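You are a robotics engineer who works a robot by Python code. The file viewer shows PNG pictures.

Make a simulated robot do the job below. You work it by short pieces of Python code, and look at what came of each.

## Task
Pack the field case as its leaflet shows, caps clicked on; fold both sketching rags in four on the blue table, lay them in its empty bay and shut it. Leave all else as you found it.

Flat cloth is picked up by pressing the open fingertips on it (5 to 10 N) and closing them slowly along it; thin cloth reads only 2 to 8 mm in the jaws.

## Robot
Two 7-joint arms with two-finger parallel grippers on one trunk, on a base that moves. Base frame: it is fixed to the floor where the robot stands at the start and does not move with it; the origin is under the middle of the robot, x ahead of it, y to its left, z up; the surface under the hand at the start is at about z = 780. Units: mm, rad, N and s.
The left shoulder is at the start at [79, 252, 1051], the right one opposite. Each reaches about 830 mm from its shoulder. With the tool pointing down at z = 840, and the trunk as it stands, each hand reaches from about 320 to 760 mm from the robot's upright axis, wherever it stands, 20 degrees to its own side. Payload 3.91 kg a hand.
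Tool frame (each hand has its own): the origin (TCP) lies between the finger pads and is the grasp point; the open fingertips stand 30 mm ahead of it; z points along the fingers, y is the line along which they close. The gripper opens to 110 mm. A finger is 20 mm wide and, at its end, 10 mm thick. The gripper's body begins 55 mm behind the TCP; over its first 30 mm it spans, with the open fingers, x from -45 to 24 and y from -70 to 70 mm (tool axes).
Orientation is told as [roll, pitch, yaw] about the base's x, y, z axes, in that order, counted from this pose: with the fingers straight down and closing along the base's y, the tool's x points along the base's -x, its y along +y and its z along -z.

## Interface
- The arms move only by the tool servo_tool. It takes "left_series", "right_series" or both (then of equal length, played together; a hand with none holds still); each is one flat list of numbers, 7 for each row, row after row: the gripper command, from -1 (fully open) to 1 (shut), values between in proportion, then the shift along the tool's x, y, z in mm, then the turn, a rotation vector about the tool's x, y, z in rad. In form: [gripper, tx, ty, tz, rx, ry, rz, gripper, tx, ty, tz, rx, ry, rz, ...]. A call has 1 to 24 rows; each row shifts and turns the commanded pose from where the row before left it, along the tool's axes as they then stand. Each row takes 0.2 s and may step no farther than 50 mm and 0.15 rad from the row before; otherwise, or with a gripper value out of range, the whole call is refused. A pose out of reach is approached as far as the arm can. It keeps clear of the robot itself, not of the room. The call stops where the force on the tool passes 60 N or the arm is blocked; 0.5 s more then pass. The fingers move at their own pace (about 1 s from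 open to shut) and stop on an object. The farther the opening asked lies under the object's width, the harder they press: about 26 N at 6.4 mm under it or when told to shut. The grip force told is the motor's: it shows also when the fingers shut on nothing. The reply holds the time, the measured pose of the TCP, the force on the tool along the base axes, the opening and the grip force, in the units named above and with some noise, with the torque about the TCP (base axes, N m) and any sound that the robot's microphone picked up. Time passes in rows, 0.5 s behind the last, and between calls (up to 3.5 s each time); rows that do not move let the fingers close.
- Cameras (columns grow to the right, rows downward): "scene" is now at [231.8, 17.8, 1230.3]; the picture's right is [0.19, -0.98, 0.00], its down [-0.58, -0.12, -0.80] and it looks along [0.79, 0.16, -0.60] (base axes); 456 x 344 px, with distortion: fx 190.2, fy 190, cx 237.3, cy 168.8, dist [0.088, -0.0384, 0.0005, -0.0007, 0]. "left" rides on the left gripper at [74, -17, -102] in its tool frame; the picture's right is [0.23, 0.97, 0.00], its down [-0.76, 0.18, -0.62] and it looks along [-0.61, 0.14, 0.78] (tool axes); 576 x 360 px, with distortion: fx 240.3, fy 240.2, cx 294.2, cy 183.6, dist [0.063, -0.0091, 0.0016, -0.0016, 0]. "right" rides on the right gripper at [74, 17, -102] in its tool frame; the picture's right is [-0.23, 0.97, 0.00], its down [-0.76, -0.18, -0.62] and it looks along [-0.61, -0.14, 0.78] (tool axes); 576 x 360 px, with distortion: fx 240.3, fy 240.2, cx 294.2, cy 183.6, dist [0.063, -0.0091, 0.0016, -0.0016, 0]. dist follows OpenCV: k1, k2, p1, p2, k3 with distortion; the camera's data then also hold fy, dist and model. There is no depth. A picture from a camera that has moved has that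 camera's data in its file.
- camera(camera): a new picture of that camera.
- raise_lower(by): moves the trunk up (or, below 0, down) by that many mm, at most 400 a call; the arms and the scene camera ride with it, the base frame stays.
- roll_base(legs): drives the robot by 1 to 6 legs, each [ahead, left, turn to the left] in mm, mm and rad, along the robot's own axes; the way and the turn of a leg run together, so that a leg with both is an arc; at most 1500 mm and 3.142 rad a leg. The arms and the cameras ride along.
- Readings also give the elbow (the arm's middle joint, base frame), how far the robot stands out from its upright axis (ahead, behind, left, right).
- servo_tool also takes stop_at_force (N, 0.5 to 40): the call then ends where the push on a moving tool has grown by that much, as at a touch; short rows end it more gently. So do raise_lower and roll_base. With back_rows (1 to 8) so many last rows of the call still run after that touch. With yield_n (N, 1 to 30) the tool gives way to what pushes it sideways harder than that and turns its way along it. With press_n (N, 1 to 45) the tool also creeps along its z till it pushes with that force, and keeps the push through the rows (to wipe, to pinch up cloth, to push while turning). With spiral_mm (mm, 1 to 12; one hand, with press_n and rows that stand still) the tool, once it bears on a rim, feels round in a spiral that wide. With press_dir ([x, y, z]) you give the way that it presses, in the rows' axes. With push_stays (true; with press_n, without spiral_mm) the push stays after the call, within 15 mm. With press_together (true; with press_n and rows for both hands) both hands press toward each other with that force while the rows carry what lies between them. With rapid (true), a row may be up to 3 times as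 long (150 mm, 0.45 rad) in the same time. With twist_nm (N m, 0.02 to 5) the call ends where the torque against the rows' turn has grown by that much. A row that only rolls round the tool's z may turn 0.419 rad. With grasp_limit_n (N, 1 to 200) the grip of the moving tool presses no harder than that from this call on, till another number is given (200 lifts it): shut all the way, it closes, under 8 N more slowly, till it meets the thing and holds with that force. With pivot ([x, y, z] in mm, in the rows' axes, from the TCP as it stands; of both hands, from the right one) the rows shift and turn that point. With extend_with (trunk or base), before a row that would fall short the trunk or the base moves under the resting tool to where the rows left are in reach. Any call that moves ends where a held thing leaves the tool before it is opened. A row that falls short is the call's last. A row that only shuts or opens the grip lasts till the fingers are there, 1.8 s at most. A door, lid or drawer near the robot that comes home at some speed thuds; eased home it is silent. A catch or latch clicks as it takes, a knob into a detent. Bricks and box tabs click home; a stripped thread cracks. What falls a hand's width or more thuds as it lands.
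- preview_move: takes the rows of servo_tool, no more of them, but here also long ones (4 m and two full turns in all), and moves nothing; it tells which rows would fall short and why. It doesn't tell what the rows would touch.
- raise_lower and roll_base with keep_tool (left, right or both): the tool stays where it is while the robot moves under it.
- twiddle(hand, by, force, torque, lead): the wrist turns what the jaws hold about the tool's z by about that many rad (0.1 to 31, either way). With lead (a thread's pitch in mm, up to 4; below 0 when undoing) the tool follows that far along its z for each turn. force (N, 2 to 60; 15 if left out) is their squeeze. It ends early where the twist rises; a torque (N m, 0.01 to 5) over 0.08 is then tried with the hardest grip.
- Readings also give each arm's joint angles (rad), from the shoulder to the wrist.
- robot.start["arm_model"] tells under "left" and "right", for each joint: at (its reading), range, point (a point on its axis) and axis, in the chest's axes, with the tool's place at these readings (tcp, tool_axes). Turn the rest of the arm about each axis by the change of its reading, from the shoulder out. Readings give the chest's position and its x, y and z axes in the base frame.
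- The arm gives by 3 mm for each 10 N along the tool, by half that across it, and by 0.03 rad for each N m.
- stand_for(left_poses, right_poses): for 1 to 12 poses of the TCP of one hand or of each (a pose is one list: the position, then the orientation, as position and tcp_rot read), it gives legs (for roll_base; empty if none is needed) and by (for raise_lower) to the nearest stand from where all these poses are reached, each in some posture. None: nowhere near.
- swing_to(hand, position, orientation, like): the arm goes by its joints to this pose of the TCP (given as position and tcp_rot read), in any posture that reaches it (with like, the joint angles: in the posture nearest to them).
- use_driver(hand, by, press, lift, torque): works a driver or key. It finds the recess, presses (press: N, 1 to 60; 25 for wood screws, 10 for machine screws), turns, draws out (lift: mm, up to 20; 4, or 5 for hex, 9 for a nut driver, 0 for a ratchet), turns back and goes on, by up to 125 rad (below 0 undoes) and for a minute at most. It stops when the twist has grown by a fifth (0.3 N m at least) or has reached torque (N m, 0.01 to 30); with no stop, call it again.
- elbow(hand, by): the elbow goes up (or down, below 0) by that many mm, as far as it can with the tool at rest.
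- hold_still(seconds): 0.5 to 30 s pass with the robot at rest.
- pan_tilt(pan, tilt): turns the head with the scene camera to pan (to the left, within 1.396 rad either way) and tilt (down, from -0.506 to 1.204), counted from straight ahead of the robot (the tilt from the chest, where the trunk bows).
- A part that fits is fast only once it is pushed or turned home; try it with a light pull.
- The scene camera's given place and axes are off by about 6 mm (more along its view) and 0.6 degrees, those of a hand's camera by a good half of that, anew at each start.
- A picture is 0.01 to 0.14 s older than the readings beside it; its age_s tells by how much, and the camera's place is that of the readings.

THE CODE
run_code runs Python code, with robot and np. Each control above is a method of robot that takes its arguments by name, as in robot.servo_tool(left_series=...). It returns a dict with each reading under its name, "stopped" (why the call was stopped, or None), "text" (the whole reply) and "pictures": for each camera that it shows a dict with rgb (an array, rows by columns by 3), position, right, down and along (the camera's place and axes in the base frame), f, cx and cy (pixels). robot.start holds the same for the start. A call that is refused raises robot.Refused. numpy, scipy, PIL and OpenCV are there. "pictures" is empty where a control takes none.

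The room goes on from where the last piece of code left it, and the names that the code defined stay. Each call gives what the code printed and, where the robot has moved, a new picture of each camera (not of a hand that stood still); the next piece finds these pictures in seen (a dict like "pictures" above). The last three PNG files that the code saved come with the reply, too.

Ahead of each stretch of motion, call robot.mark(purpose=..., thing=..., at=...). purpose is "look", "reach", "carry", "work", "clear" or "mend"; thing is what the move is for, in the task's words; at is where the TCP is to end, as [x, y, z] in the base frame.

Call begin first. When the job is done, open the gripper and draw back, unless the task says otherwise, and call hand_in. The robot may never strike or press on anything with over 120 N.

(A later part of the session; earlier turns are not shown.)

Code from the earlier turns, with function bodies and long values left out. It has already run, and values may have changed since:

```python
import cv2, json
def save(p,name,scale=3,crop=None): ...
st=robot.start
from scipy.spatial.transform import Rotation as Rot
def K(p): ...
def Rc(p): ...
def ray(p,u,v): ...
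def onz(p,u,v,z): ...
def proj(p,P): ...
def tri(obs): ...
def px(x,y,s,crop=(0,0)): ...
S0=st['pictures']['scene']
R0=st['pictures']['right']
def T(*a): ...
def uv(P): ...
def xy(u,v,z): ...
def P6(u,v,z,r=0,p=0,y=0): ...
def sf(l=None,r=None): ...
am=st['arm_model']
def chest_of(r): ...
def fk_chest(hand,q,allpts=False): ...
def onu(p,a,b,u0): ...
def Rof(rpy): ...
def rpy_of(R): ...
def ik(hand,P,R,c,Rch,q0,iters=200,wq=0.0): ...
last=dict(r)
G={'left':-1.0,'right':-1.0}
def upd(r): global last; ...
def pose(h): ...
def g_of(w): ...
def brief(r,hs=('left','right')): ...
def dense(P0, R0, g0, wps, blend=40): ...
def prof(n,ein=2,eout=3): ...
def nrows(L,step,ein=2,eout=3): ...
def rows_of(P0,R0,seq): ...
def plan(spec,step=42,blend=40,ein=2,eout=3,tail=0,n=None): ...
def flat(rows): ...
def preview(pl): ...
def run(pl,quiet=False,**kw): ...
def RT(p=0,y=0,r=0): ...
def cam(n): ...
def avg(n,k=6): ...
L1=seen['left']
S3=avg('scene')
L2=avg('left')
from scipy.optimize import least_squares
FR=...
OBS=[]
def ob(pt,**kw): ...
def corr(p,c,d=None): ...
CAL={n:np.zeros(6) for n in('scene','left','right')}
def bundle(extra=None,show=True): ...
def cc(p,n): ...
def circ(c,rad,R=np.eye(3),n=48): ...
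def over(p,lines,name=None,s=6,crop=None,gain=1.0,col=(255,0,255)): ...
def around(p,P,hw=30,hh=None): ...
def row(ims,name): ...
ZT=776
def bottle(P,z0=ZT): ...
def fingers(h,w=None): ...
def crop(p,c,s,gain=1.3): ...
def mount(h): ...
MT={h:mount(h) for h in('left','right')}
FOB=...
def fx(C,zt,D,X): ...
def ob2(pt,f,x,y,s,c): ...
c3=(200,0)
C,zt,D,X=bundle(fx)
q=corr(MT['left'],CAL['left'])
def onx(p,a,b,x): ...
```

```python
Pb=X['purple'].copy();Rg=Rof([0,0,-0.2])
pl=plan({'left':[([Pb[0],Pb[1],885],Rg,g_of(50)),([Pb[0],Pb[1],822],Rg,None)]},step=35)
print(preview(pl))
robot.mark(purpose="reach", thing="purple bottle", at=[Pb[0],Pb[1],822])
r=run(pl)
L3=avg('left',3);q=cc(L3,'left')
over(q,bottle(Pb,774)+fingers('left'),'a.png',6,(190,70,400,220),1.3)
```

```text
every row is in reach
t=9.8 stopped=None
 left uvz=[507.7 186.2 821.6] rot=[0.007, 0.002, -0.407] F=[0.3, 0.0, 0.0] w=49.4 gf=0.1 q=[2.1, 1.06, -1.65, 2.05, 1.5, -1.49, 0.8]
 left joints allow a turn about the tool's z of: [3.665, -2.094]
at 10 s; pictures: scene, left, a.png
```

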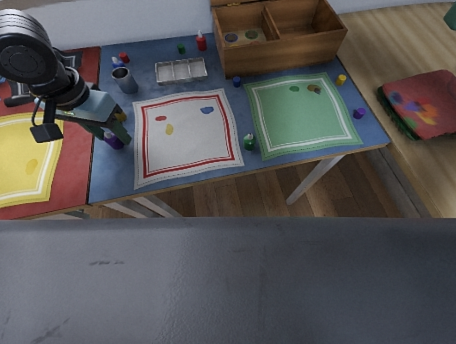

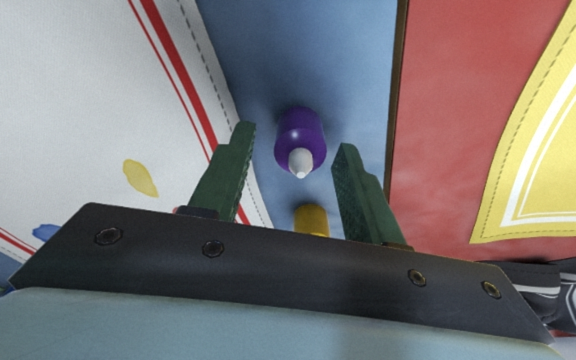

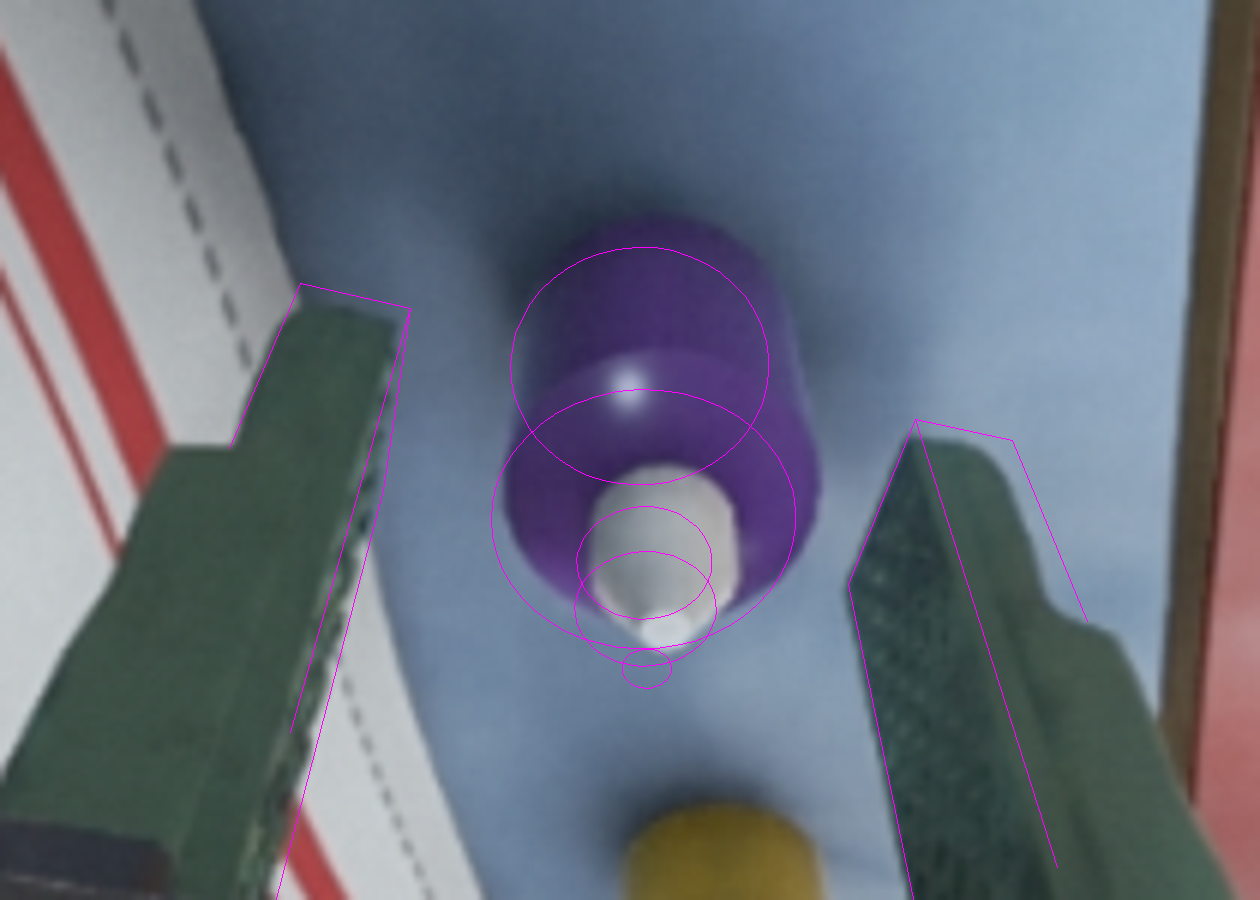

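```python
save(L3,'a.png',2.5)
def blob(p,P,hw,test):
    c=proj(p,P)[0];x0,y0=int(c[0]-hw),int(c[1]-hw);x0=max(x0,0);y0=max(y0,0)
    a=np.asarray(p['rgb'],float)[y0:y0+2*hw,x0:x0+2*hw];m=test(a[...,0],a[...,1],a[...,2]).astype(np.uint8)
    n,lab,stt,cen=cv2.connectedComponentsWithStats(m)
    if n<2: return None
    k=1+np.argmax(stt[1:,4]);return cen[k]+[x0,y0]
Py=onz(cc(S3,'scene'),*px(508,388,3),774)
for f,(p,n) in {**FR,'L3':(L3,'left')}.items():
    print(f,blob(cc(p,n),Py,28 if f=='L3' else 16,lambda r,g,b:(r>b*1.35)&(g>b*1.3)&(r>g*0.95)))
```

```text
S0 [198.3 242.4]
S3 [168.9 129.1]
S1 [164.9 313.2]
L0 [290.6 131.6]
L1 [201.4 133.8]
L2 [240.3 170.9]

Python died in this piece (out of memory, or a crash in a library). The names are as they were before it; the robot is as its last call left it.
at 10 s; pictures: a.png
```

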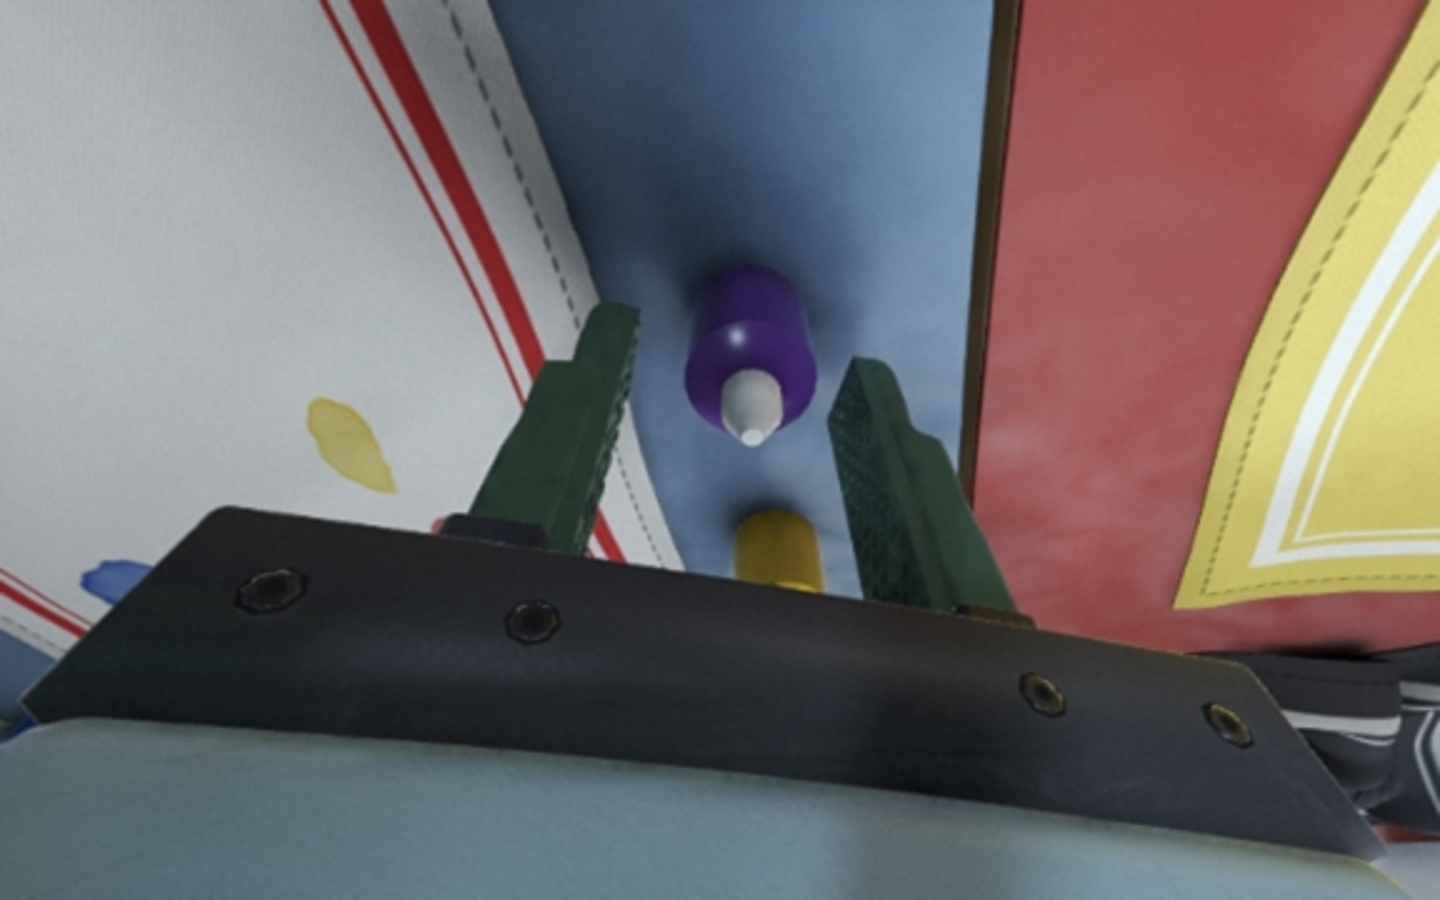

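```python
FR['L3']=(L3,'left')
for f,(a,b) in dict(S0=(198.3,242.4),S3=(168.9,129.1),S1=(164.9,313.2),L0=(290.6,131.6)).items(): OBS.append(('t_yst',f,a,b))
ob('t_yst',L3=(349,444))
ob('t_yBR',L3=(1173,609))
ob('purple',L3=(751,438))
def corr(p,c,d=None):
    R=Rc(p);q=dict(p);R2=R@Rot.from_rotvec(c[3:]).as_matrix()
    q['position']=np.array(p['position'])+R@c[:3]
    if d is not None:
        q['position']=q['position']+d[:3]
        if len(d)>3: R2=Rot.from_rotvec(d[3:]*.001).as_matrix()@R2
    q['right'],q['down'],q['along']=R2.T;return q
def bundle(extra=None,show=True,sd=2.0,only=None):
    pts=sorted({o[0] for o in OBS});fr=[f for f in FR if any(o[1]==f for o in OBS)]
    X0=[]
    for n in pts:
        o=[(FR[f][0],a,b) for m,f,a,b in OBS if m==n]
        X0.append(tri(o)[0] if len(o)>1 and not n.startswith('t_') else onz(*o[0],777))
    x0=np.r_[np.zeros(18),777,np.zeros(6*len(fr)),np.ravel(X0)]
    byf={f:[o for o in OBS if o[1]==f] for f in fr}
    def un(x):
        C=dict(zip(('scene','left','right'),x[:18].reshape(3,6)*[1,1,1,.001,.001,.001]));D=dict(zip(fr,x[19:19+6*len(fr)].reshape(-1,6)))
        return C,x[18],D,dict(zip(pts,x[19+6*len(fr):].reshape(-1,3)))
    def res(x):
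        C,zt,D,X=un(x);out=[]
        for f in fr:
            pp=corr(FR[f][0],C[FR[f][1]],D[f]);o=byf[f]
            out+=list(((proj(pp,[X[a[0]] for a in o])-np.array([a[2:] for a in o]))/0.4).ravel())
        for n in C: out+=list(C[n]/(np.array([4,4,6,.007,.007,.007])*(1 if n=='scene' else .55)))
        for f in fr: out+=list(D[f]/(np.array([1,1,1,2,2,2]) if FR[f][1]=='scene' else np.array([sd,sd,sd,4,4,4])))
        out+=[(X[n][2]-zt)/0.5 for n in pts if n.startswith('t_')]
        if extra: out+=extra(C,zt,D,X)
        return np.array(out)
    s=least_squares(res,x0,loss='soft_l1',f_scale=2,max_nfev=25);C,zt,D,X=un(s.x)
    if show:
        print('cost',s.cost,'n',len(s.fun),'zt',zt)
        for n in C: print(n,C[n]*[1,1,1,1000,1000,1000])
        print(D)
        for n in pts:
            if only is None or n in only: print(n,uv(X[n]),[round(float(np.linalg.norm(proj(corr(FR[f][0],C[FR[f][1]],D[f]),X[n])[0]-(a,b))),1) for m,f,a,b in OBS if m==n])
    return C,zt,D,X
C,zt,D,X=bundle(fx,only=['purple','t_yst','t_yBR','yellow'])
P,R=pose('left');print(R.T@(X['purple']-D['L3'][:3]-P))
pp=corr(L3,C['left'],D['L3'])
def bottle(P,z0=ZT):
    return [circ([P[0],P[1],z0+h],r_) for h,r_ in((0,14.5),(31,14.5),(36,6.5),(44,6.5),(52,2.2))]
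over(pp,bottle(X['purple'],zt-1),'a.png',6,(190,70,400,220),1.3)
```

```text
cost 72.09283337825525 n 360 zt 773.5100211219205
scene [0.1 2.1 7.4 1.4 5.5 4.5]
left [-0.9 -1.5  7.1 -1.4 -1.7 -3.6]
right [-1.8 -1.   0.2  3.3  0.1  0.2]
{'S0': array([ 0.2, -0.2, -0.2,  0.9,  0.4, -0.3]), 'S3': array([ 0.1,  0.2,  0.2, -0.3, -1.3, -0.3]), 'S1': array([-0. , -0. , -0.3, -0.9,  0.9,  0. ]), 'L0': array([-3. ,  0.1,  0.6,  0.9, -0.5,  0.8]), 'L1': array([ 0.8, -0. , -0. ,  1.1, -0.5,  0.6]), 'L2': array([ 0. ,  0.8,  0. , -1.6, -4.1,  1.8]), 'R0': array([-1.3, -0.3, -0.3,  0.4,  4. ,  2. ]), 'L3': array([ 2.1, -0.7,  0.6, -5.5,  4.2,  0.9])}
purple [506.8 186.4 824.7] [0.3, 0.1, 0.1, 0.2, 0.8, 0.3]
t_yBR [646.9 321.2 773.7] [0.1, 0.1, 0.1, 0.3, 0.2, 0.3]
t_yst [525.7  64.5 773.5] [0.2, 0.2, 0.1, 0.4, 0.1]
yellow [589.4 182.4 824.8] [0.5, 0.7, 0.4, 0.0, 0.2]
[ 3.1  0.2 -2.5]
at 10 s; pictures: a.png
```

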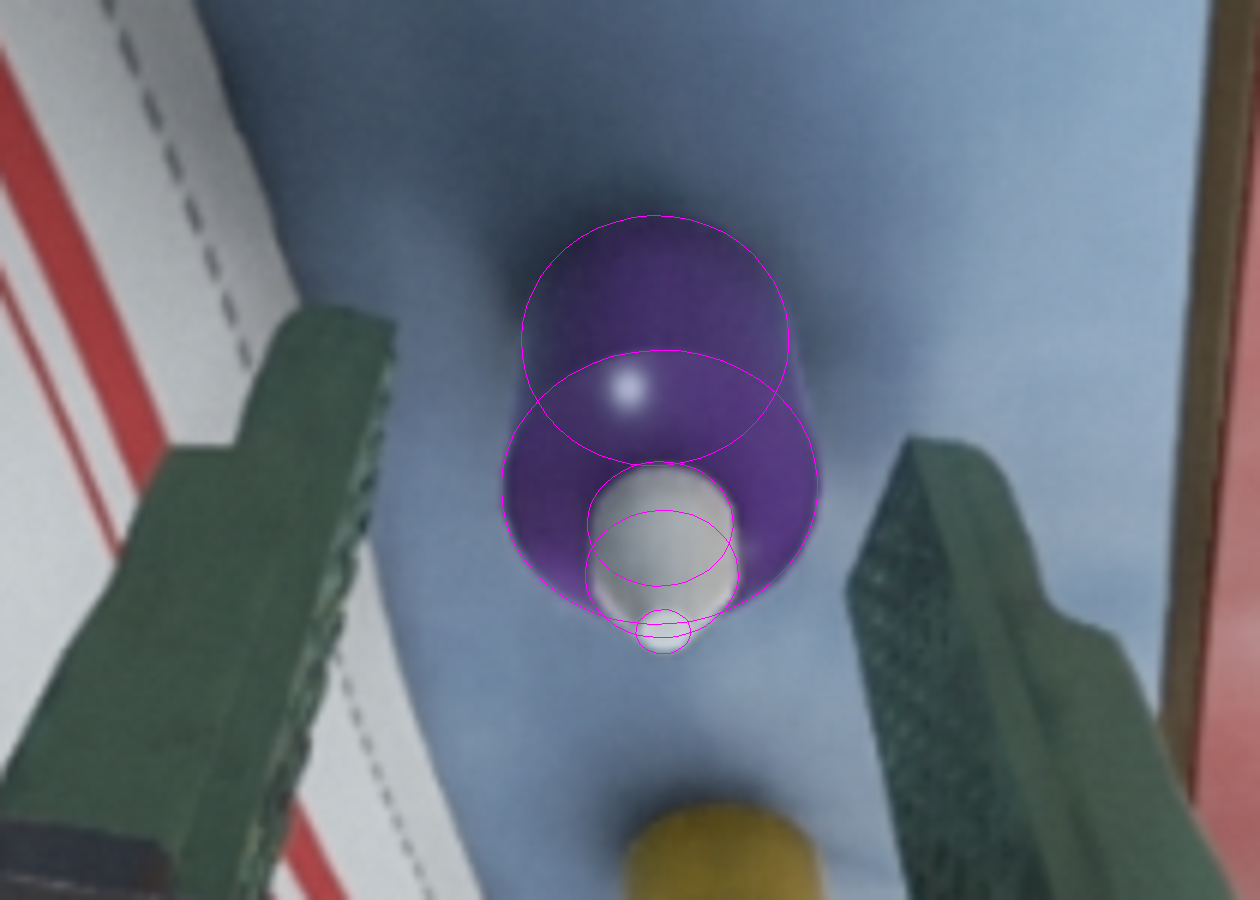

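```python
CAL.update({n:C[n].copy() for n in C});ZT=773
print([uv(onz(cc(L2,'left'),*px(x,y,2.5),0)) for x,y in((0,240),(140,348))])
def rows(h,rs,quiet=False,**kw):
    r=upd(robot.servo_tool(**{h+'_series':flat(rs)},**kw));G[h]=rs[-1][0]
    if not quiet: brief(r,[h])
    return r
robot.mark(purpose="reach", thing="purple bottle", at=list(pose('left')[0]))
r=rows('left',[[g_of(40),2.5,0,0.5,0,0,0],[1,0,0,0,0,0,0]],grasp_limit_n=15)
P,R=pose('left')
if 24<last['left_width']<31:
    robot.mark(purpose="carry", thing="purple bottle", at=[P[0]-15,P[1]-60,950])
    r=run(plan({'left':[(P+[0,0,60],None,None),(P+[-15,-60,128],Rof([0,0,-0.1]),None)]}))
    L4=avg('left',3);crop(L4,(190,70,400,220),5).save('a.png')
```

```text
[array([  136.1, -1046. ,     0. ]), array([  360.3, -1051.8,     0. ])]
t=11.3 stopped=None
 left uvz=[505.3 187.4 821.7] rot=[0.007, 0.002, -0.409] F=[0.0, 0.4, 0.4] w=27.7 gf=15.1 q=[2.1, 1.06, -1.64, 2.06, 1.5, -1.49, 0.8]
 left joints allow a turn about the tool's z of: [3.665, -2.094]
t=13.2 stopped=None
 left uvz=[478.2 132.  950.3] rot=[-0.003, -0.002, -0.313] F=[-0.1, 0.2, -0.3] w=27.7 gf=15.4 q=[2.35, 0.92, -1.52, 2.09, 1.78, -1.69, 1.08]
 left joints allow a turn about the tool's z of: [4.014, -1.92]
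at 13 s; pictures: scene, left, a.png
```

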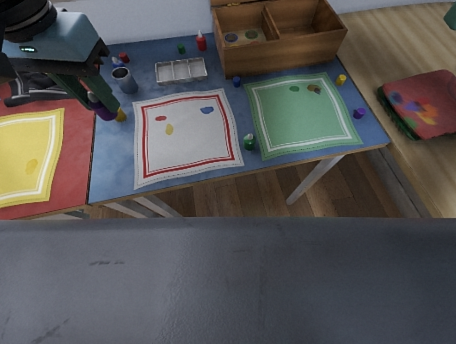

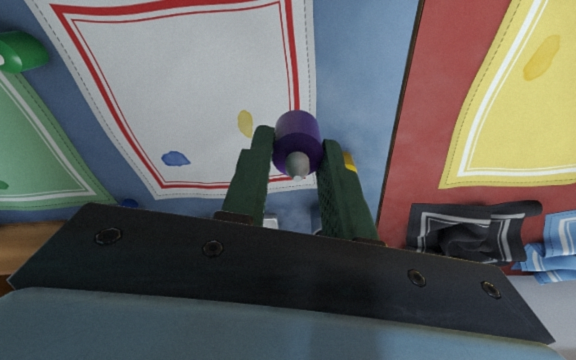

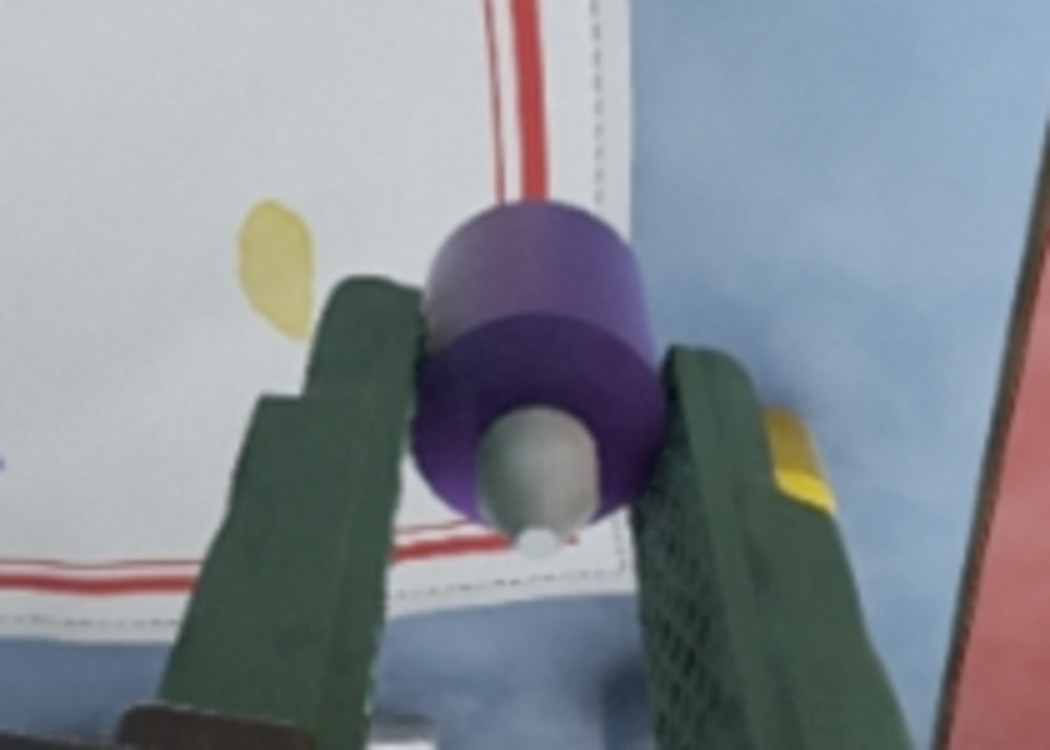

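```python
def tcp_for(A,R,zt=22): return np.array(A,float)-R[:,2]*zt
Pb=X['green'].copy();Rg=Rof([0,-0.3,0.35])
Tg=tcp_for([Pb[0],Pb[1],ZT+28],Rg);print(Tg)
pl=plan({'right':[(Tg+[-10,-20,130],Rg,g_of(52)),(Tg+[0,0,45],Rg,None)]})
print(preview(pl))
robot.mark(purpose="reach", thing="green bottle", at=list(Tg))
r=run(pl)
R1=avg('right',3);q=cc(R1,'right')
over(q,bottle(Pb,ZT)+fingers('right'),'a.png',6,(190,50,400,220),1.3)
save(R1,'b.png',2.5)
```

```text
[447.7 -32.8 822. ]
right hand would fall short: row 7, 8, 9, 10 (row 7: joint 2 at its end (1 is at the shoulder); short by 23.0 mm and 0.035 rad; another posture of the arm reaches the last pose; with extend_with the robot looks for a place from which the rows are in reach)
t=15.3 stopped=None
 right uvz=[ 407.9 -175.4  973. ] rot=[0.003, -0.26, 0.083] F=[-0.2, 0.0, 0.1] w=56.1 gf=0.0 q=[-0.69, 2.56, 1.6, 2.14, 1.64, -1.51, 1.28]
 right hand out of reach, approached as far as the arm can: row 7 (row 7: joint 2 at its end (1 is at the shoulder); short by 23.0 mm and 0.035 rad) | right joints allow a turn about the tool's z of: [1.745, -4.189]
at 15 s; pictures: scene, right, a.png, b.png
```

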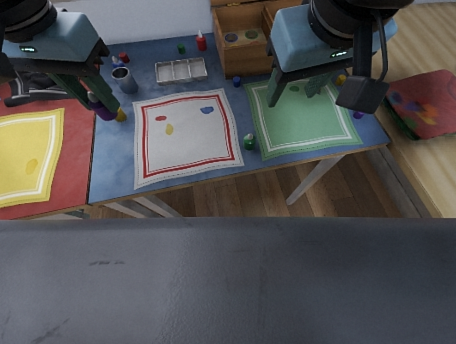

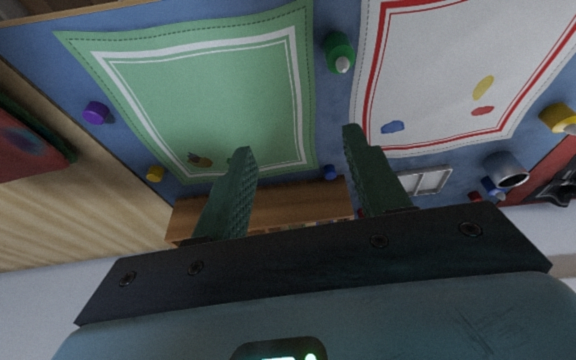

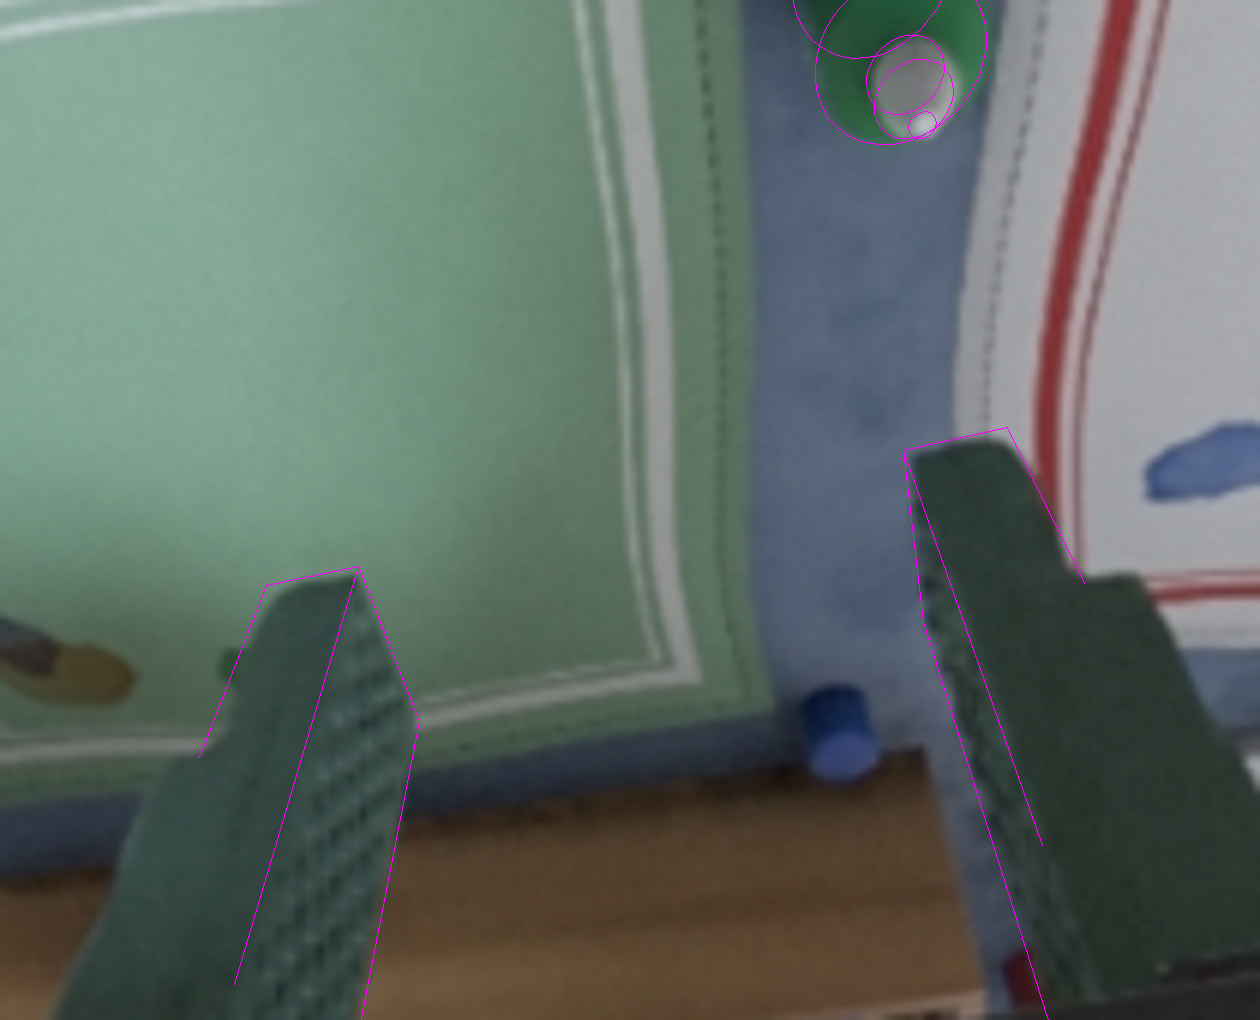

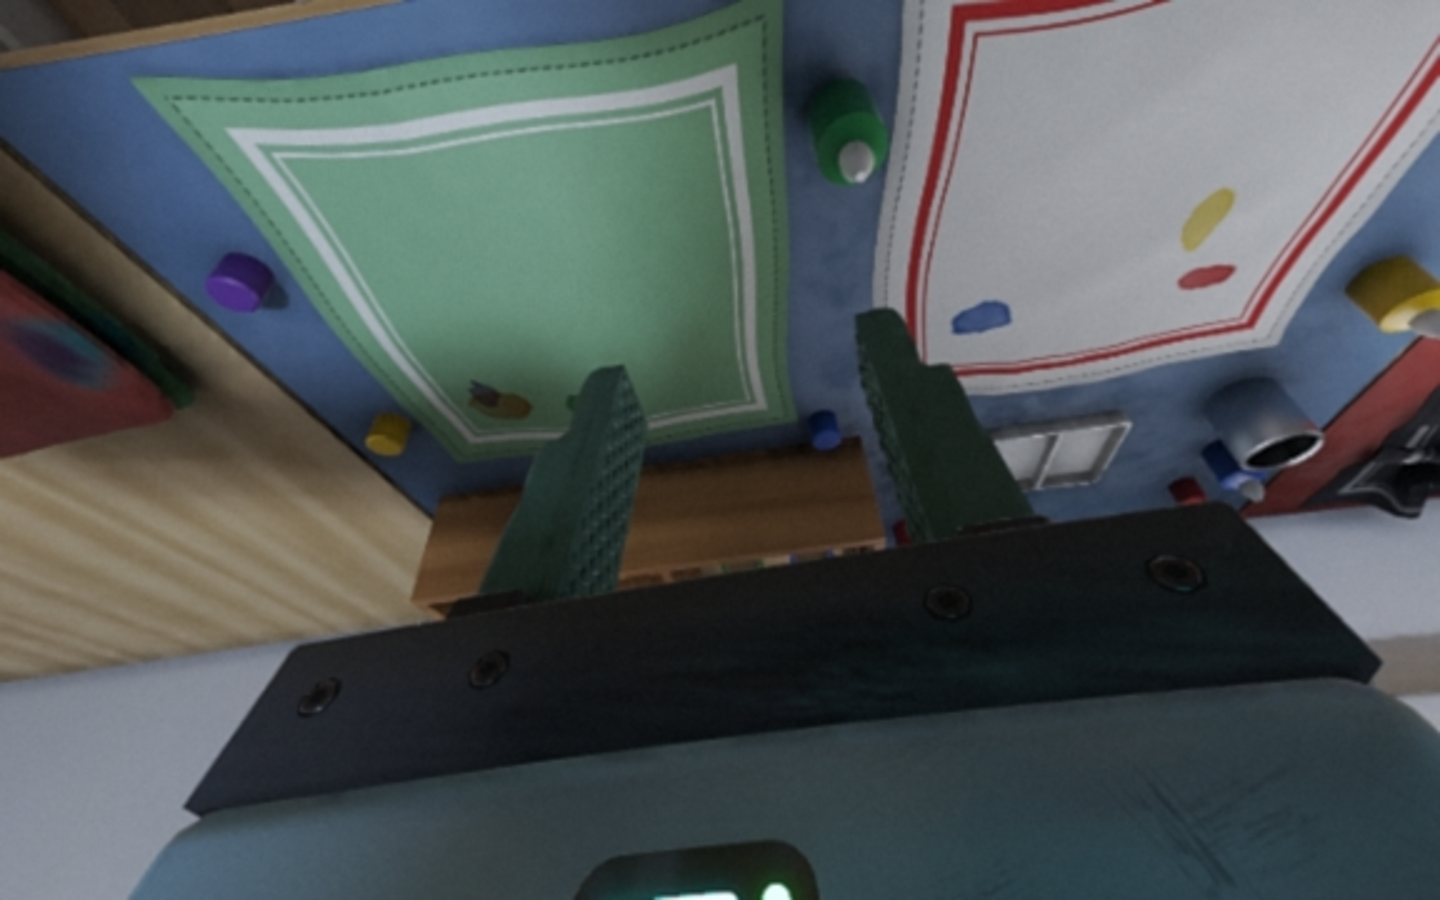

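```python
c,Rch=chest_of(last)
Pt=Tg+[-10,-20,125]
q,e1,e2=ik('right',Pt,Rg,c,Rch,[2.1,0.6,-1.4,2.1,1.6,-1.5,1.3]);print(np.round(q,2).tolist(),e1,e2)
q0=np.array(last['right_joint angles'])
for t in np.linspace(0,1,7):
    P_,R_,pts,_=fk_chest('right',q0+(q-q0)*t,True);print(uv(c+Rch@P_),uv(c+Rch@pts[3]))
robot.mark(purpose="reach", thing="green bottle", at=list(Pt))
try:
    r=upd(robot.swing_to(hand='right',position=[float(a) for a in Pt],orientation=[0,-0.3,0.35],like=[float(a) for a in q]));brief(r)
except robot.Refused as e: print('refused',e)
```

```text
[2.25, 0.48, -1.42, 2.13, 1.46, -1.61, 1.3] 0.05211574203108891 0.0001699278390048437
[ 407.5 -175.1  972.5] [ 267.3 -474.3 1140.1]
[ 410.6 -378.7 1017.6] [ 134.2 -541.3 1199.2]
[ 346.6 -510.9 1014.1] [  14.5 -580.7 1152.7]
[ 331.  -518.3  947.9] [ -12.5 -594.5 1043.1]
[ 387.2 -411.   911.1] [  70.9 -580.9  960.9]
[ 427.3 -253.4  932.3] [ 205.  -533.7  976.6]
[ 417.3 -142.1  947. ] [ 299.1 -449.5 1088.1]
t=22.8 stopped=None
 left uvz=[478.4 132.  950.1] rot=[-0.003, -0.002, -0.313] F=[0.3, -0.2, -0.2] w=27.7 gf=14.9 q=[2.35, 0.92, -1.52, 2.09, 1.78, -1.69, 1.08]
 right uvz=[ 414.1 -141.9  946.6] rot=[0.124, -0.298, 0.127] F=[-0.3, 0.1, 0.0] w=56.1 gf=0.2 q=[-0.74, 2.59, 1.56, 2.15, 1.57, -1.34, 1.27]
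at 23 s; pictures: scene, right
```

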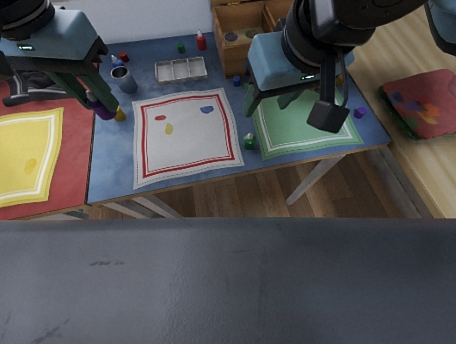

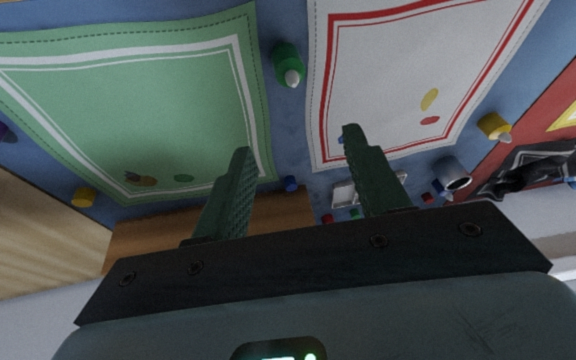

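```python
print(r['text'])
R2=avg('right',3)
print(am['right']['range'])
pl=plan({'right':[(Tg+[0,0,45],Rg,None),(Tg,Rg,None)]})
print(preview(pl))
```

```text
time: 22.8
left_position: [440.8, 227.9, 950.1]
left_tcp_rot: [-0.003, -0.002, -0.105]
left_wrist_force: [0.3, -0.2, -0.2]
left_moment: [0.02, 0.05, 0.01]
left_width: 27.7
left_grasp_force: 14.9
left_joint angles: [2.351, 0.923, -1.518, 2.091, 1.785, -1.689, 1.079]
left_elbow: [299.0, 500.0, 1096.1]
right_position: [434.5, -53.3, 946.6]
right_tcp_rot: [0.124, -0.298, 0.335]
right_wrist_force: [-0.3, 0.1, 0.0]
right_moment: [-0.01, -0.05, -0.01]
right_width: 56.1
right_grasp_force: 0.2
right_joint angles: [-0.735, 2.587, 1.557, 2.152, 1.573, -1.344, 1.271]
right_elbow: [368.0, -402.0, 1124.9]
trunk travel left (down, up): [-314.0, 201.0]
robot x, y, heading: [1.1, -0.0, 0.003]
stands out: [490.0, 310.0, 560.0, 460.0]
chest position: [62.3, 0.0, 1059.8]
chest axes: [[0.8383, 0.0, -0.5452], [0.0, 1.0, 0.0], [0.5452, 0.0, 0.8383]]
head pan, tilt: [0.0, 1.15]
[[-1.15192, 2.96706], [-0.40143, 2.56563], [-2.56563, 2.56563], [0.03491, 2.51327], [-2.86234, 2.86234], [-2.00713, 2.00713], [-3.00197, 3.00197]]
every row is in reach
at 23 s; pictures: scene
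```

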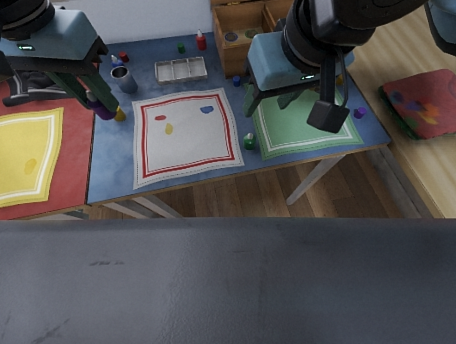

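```python
c,Rch=chest_of(last);q0=np.array(last['right_joint angles']);P0=pose('right')[0]
def swing_dev(h,q0,q):
    Ps=np.array([c+Rch@fk_chest(h,q0+(q-q0)*t)[0] for t in np.linspace(0,1,21)])
    A,B=Ps[0],Ps[-1];t=np.clip((Ps-A)@(B-A)/((B-A)@(B-A)),0,1)
    return np.linalg.norm(Ps-A-t[:,None]*(B-A),axis=1).max(),Ps[:,2].min()
print(X['pcap'])
for Pt in ([520,-330,950],[480,-400,950],[450,-450,950],[420,-500,950],[450,-520,950],[400,-550,950]):
    for q1 in (1.6,2.0,2.4):
        q,e1,e2=ik('right',Pt,Rof([0,0,0.1]),c,Rch,[q1,1.2,-1.4-(q1-2.1),2.0,1.6,-1.5,0.6])
        print(Pt,np.round(q,2).tolist(),round(e1,1),np.array(swing_dev('right',q0,q)))
```

```text
[ 540.8 -316.5  791.1]
[520, -330, 950] [1.94, 0.94, -1.01, 1.75, 1.51, -1.98, 0.67] 0.0 [226.8 917.2]
[520, -330, 950] [2.15, 0.99, -1.31, 1.75, 1.62, -1.84, 0.67] 0.0 [220.6 914.2]
[520, -330, 950] [2.44, 1.0, -1.69, 1.75, 1.75, -1.67, 0.65] 0.2 [213.7 906.7]
[480, -400, 950] [1.85, 1.15, -0.91, 1.84, 1.55, -1.97, 0.54] 0.0 [155.9 937.8]
[480, -400, 950] [2.14, 1.2, -1.29, 1.84, 1.64, -1.84, 0.54] 0.0 [156.6 932.6]
[480, -400, 950] [2.47, 1.21, -1.69, 1.84, 1.73, -1.72, 0.53] 0.1 [158.7 923.6]
[450, -450, 950] [1.79, 1.31, -0.87, 1.86, 1.59, -1.94, 0.42] 0.0 [116.1 946.8]
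[450, -450, 950] [2.13, 1.35, -1.27, 1.86, 1.65, -1.84, 0.42] 0.0 [123.5 942.6]
[450, -450, 950] [2.49, 1.36, -1.69, 1.86, 1.7, -1.76, 0.41] 0.0 [131.8 933.7]
[420, -500, 950] [1.72, 1.47, -0.83, 1.86, 1.62, -1.88, 0.28] 0.0 [120.5 946.8]
[420, -500, 950] [2.1, 1.49, -1.25, 1.86, 1.65, -1.84, 0.28] 0.0 [124.7 946.8]
[420, -500, 950] [2.5, 1.49, -1.67, 1.86, 1.67, -1.81, 0.28] 0.0 [129.6 942.2]
[450, -520, 950] [1.76, 1.38, -0.84, 1.71, 1.54, -1.92, 0.19] 0.1 [125.5 946.8]
[450, -520, 950] [2.11, 1.42, -1.26, 1.71, 1.6, -1.85, 0.19] 0.0 [126.6 946.1]
[450, -520, 950] [2.49, 1.42, -1.68, 1.71, 1.65, -1.79, 0.19] 0.0 [127.8 936.3]
[400, -550, 950] [1.66, 1.58, -0.82, 1.79, 1.64, -1.83, 0.12] 0.0 [135.2 946.8]
[400, -550, 950] [2.09, 1.58, -1.24, 1.79, 1.63, -1.84, 0.12] 0.0 [143.  946.8]
[400, -550, 950] [2.51, 1.58, -1.66, 1.79, 1.63, -1.84, 0.12] 0.0 [150.2 946.7]
at 23 s; pictures: none, as the robot has not moved
```

```python
Pt=np.array([485,-395,945.])
q,e1,e2=ik('right',Pt,Rof([0,0,0.1]),c,Rch,[2.1,1.2,-1.4,2.0,1.6,-1.5,0.6]);print(np.round(q,2).tolist(),swing_dev('right',q0,q))
robot.mark(purpose="mend", thing="right arm's posture, toward the purple cap", at=list(Pt))
try:
    r=upd(robot.swing_to(hand='right',position=[float(a) for a in Pt],orientation=[0,0,0.1],like=[float(a) for a in q]));brief(r)
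except robot.Refused as e: print('refused',e)
R3=avg('right',4);save(R3,'a.png',2.5);save(R2,'b.png',2.5)
```

```text
[2.21, 1.19, -1.39, 1.83, 1.66, -1.8, 0.54] (np.float64(163.42247536849908), np.float64(925.2936124113846))
t=25.8 stopped=None
 left uvz=[478.3 132.  950.1] rot=[-0.003, -0.002, -0.313] F=[0.2, 0.5, -0.1] w=27.7 gf=14.9 q=[2.34, 0.92, -1.52, 2.09, 1.78, -1.69, 1.08]
 right uvz=[ 393.1 -486.   944.6] rot=[0.002, -0.004, -0.091] F=[-0.4, 0.1, 0.3] w=56.1 gf=0.0 q=[-0.99, 1.95, 1.82, 1.83, 1.64, -1.81, 0.53]
at 26 s; pictures: scene, right, a.png, b.png
```

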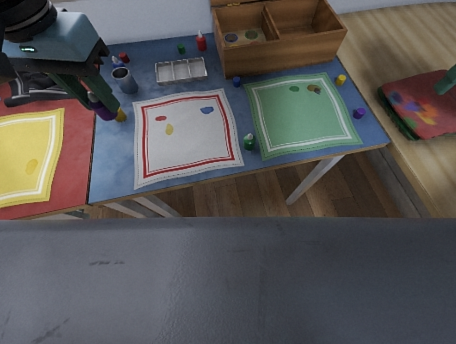

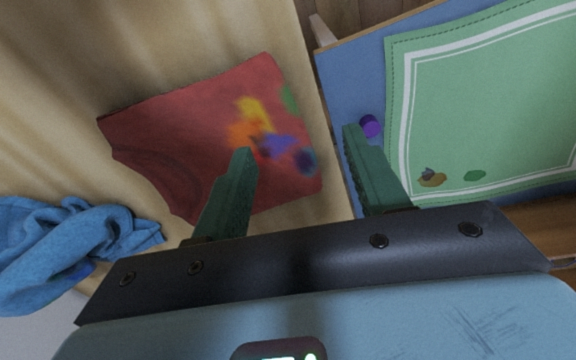

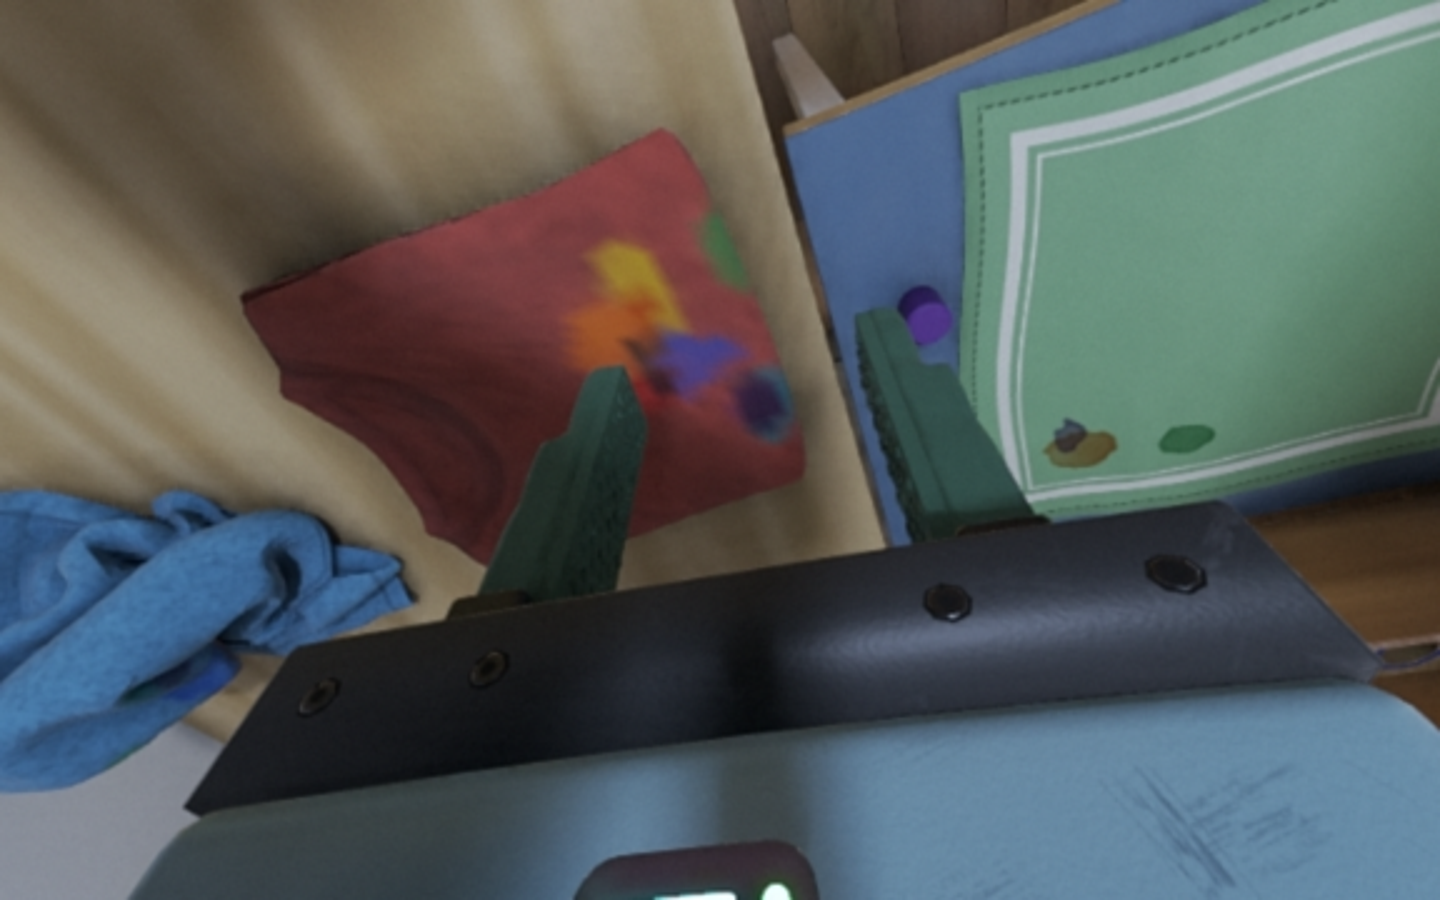

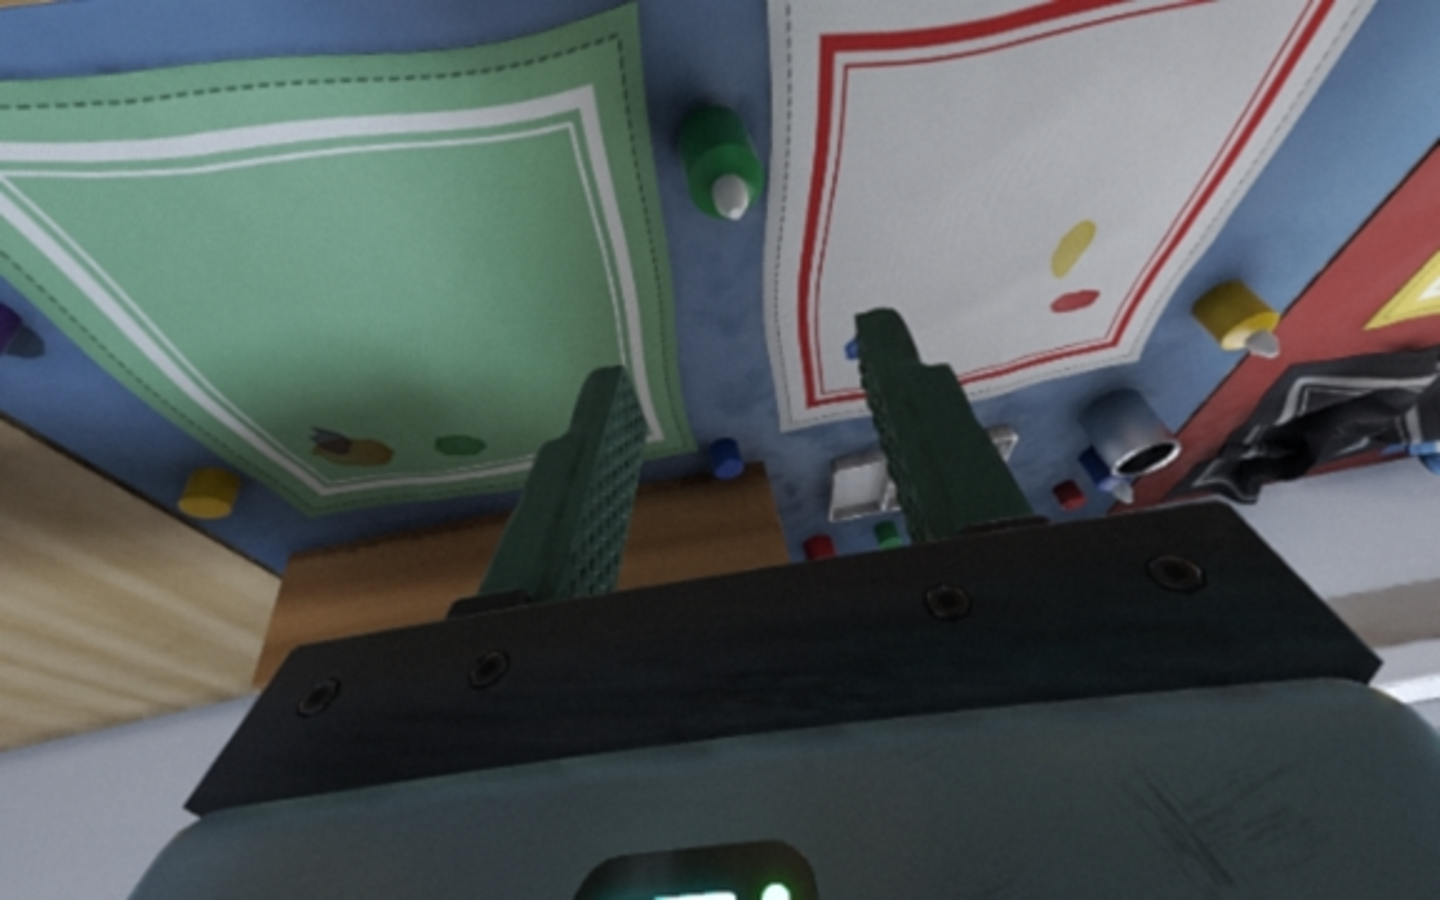

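```python
print(r['text'])
q,e1,e2=ik('right',Pt,Rof([0,0,0.1]),c,Rch,q0);print(np.round(q,2).tolist())
def pv1(h,P,R):
    P0,R0_=pose(h);return robot.preview_move(**{h+'_series':flat(rows_of(P0,R0_,[(np.array(P,float),R,G[h])]))})['text']
for P in ([560,-50,900],[620,-80,850],[650,-150,850],[500,50,900],[700,-250,850],[450,-250,800]):
    print(P,pv1('right',P,Rof([0,-0.1,0.1])))
```

```text
time: 25.8
left_position: [440.7, 227.9, 950.1]
left_tcp_rot: [-0.003, -0.002, -0.105]
left_wrist_force: [0.2, 0.5, -0.1]
left_moment: [-0.06, 0.03, 0.01]
left_width: 27.7
left_grasp_force: 14.9
left_joint angles: [2.342, 0.925, -1.518, 2.093, 1.778, -1.686, 1.079]
left_elbow: [298.0, 500.2, 1096.9]
right_position: [485.0, -394.3, 944.6]
right_tcp_rot: [0.002, -0.004, 0.117]
right_wrist_force: [-0.4, 0.1, 0.3]
right_moment: [-0.02, -0.05, 0.0]
right_width: 56.1
right_grasp_force: 0.0
right_joint angles: [-0.993, 1.95, 1.817, 1.831, 1.637, -1.808, 0.531]
right_elbow: [228.9, -549.9, 1059.1]
trunk travel left (down, up): [-314.0, 201.0]
robot x, y, heading: [1.1, -0.0, 0.003]
stands out: [530.0, 310.0, 560.0, 620.0]
chest position: [61.9, 0.0, 1062.3]
chest axes: [[0.8398, 0.0, -0.5429], [0.0, 1.0, 0.0], [0.5429, 0.0, 0.8398]]
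head pan, tilt: [0.0, 1.15]
[-0.71, 1.94, 1.48, 1.83, 1.72, -1.71, 0.53]
[560, -50, 900] right hand would fall short: row 1 (row 1: joint 2 at its end (1 is at the shoulder); short by 95.0 mm and 0.017 rad; another posture of the arm reaches the last pose; with extend_with the robot looks for a place from which the rows are in reach)
[620, -80, 850] right hand would fall short: row 1 (row 1: joint 2 at its end (1 is at the shoulder); short by 102.0 mm and 0.017 rad; another posture of the arm reaches the last pose; with extend_with the robot looks for a place from which the rows are in reach)
[650, -150, 850] right hand would fall short: row 1 (row 1: joint 2 at its end (1 is at the shoulder); short by 64.0 mm and 0.017 rad; another posture of the arm reaches the last pose; with extend_with the robot looks for a place from which the rows are in reach)
[500, 50, 900] right hand would fall short: row 1 (row 1: joint 2 at its end (1 is at the shoulder); short by 173.0 mm and 0.035 rad; another posture of the arm reaches the last pose; with extend_with the robot looks for a place from which the rows are in reach)
[700, -250, 850] right hand would fall short: row 1 (row 1: joint 2 at its end (1 is at the shoulder); short by 43.0 mm and 0.017 rad; another posture of the arm reaches the last pose; with extend_with the robot looks for a place from which the rows are in reach)
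[450, -250, 800] every row is in reach
at 26 s; pictures: scene
```

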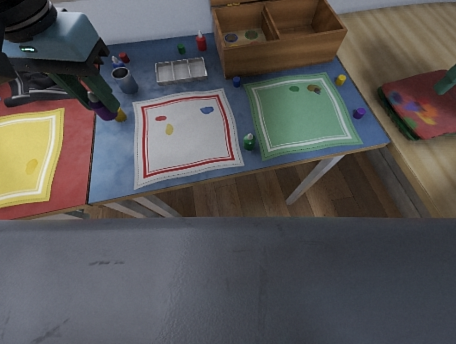

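```python
def pvn(h,wps):
    P0,R0_=pose(h);return robot.preview_move(**{h+'_series':flat(rows_of(P0,R0_,[(np.array(P,float),R,G[h]) for P,R in wps]))})['text']
Rn=Rof([0,0,0.1]);end=[([541,-317,860],Rn),([620,-80,860],Rof([0,-0.1,0.1]))]
import itertools,time
t0=time.time()
for A,B in [([330,-480,950],[330,-480,880]),([280,-500,980],[280,-500,880]),([250,-520,950],[300,-520,880]),([330,-480,880],[330,-480,1000]),([280,-500,880],[280,-500,1020]),([200,-560,950],[250,-560,880]),([200,-560,880],[250,-560,1050]),([350,-420,950],[350,-420,880])]:
    for p_ in (0,-0.5):
        print(A,B,p_,pvn('right',[(A,Rof([0,p_,0])),(B,Rof([0,p_,0]))]+end)[:110])
print(time.time()-t0)
```

```text
[330, -480, 950] [330, -480, 880] 0 right hand would fall short: row 4 (row 4: joint 2 at its end (1 is at the shoulder); short by 102.0 mm and 0.
[330, -480, 950] [330, -480, 880] -0.5 every row is in reach
[280, -500, 980] [280, -500, 880] 0 every row is in reach
[280, -500, 980] [280, -500, 880] -0.5 right hand would fall short: row 4 (row 4: joint 2 at its end (1 is at the shoulder); short by 102.0 mm and 0.
[250, -520, 950] [300, -520, 880] 0 right hand would fall short: row 4 (row 4: joint 2 at its end (1 is at the shoulder); short by 102.0 mm and 0.
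[250, -520, 950] [300, -520, 880] -0.5 right hand would fall short: row 4 (row 4: joint 2 at its end (1 is at the shoulder); short by 102.0 mm and 0.
[330, -480, 880] [330, -480, 1000] 0 right hand would fall short: row 4 (row 4: joint 2 at its end (1 is at the shoulder); short by 102.0 mm and 0.
[330, -480, 880] [330, -480, 1000] -0.5 right hand would fall short: row 4 (row 4: joint 2 at its end (1 is at the shoulder); short by 101.0 mm and 0.
[280, -500, 880] [280, -500, 1020] 0 right hand would fall short: row 4 (row 4: joint 2 at its end (1 is at the shoulder); short by 101.0 mm and 0.
[280, -500, 880] [280, -500, 1020] -0.5 right hand would fall short: row 4 (row 4: joint 2 at its end (1 is at the shoulder); short by 102.0 mm and 0.
[200, -560, 950] [250, -560, 880] 0 every row is in reach
[200, -560, 950] [250, -560, 880] -0.5 every row is in reach
[200, -560, 880] [250, -560, 1050] 0 right hand would fall short: row 4 (row 4: joint 2 at its end (1 is at the shoulder); short by 102.0 mm and 0.
[200, -560, 880] [250, -560, 1050] -0.5 every row is in reach
[350, -420, 950] [350, -420, 880] 0 right hand would fall short: row 4 (row 4: joint 2 at its end (1 is at the shoulder); short by 101.0 mm and 0.
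[350, -420, 950] [350, -420, 880] -0.5 right hand would fall short: row 2, 4 (row 2: joint 4 at its end (1 is at the shoulder); short by 69.0 mm and 
3.714850664138794
at 26 s; pictures: scene
```

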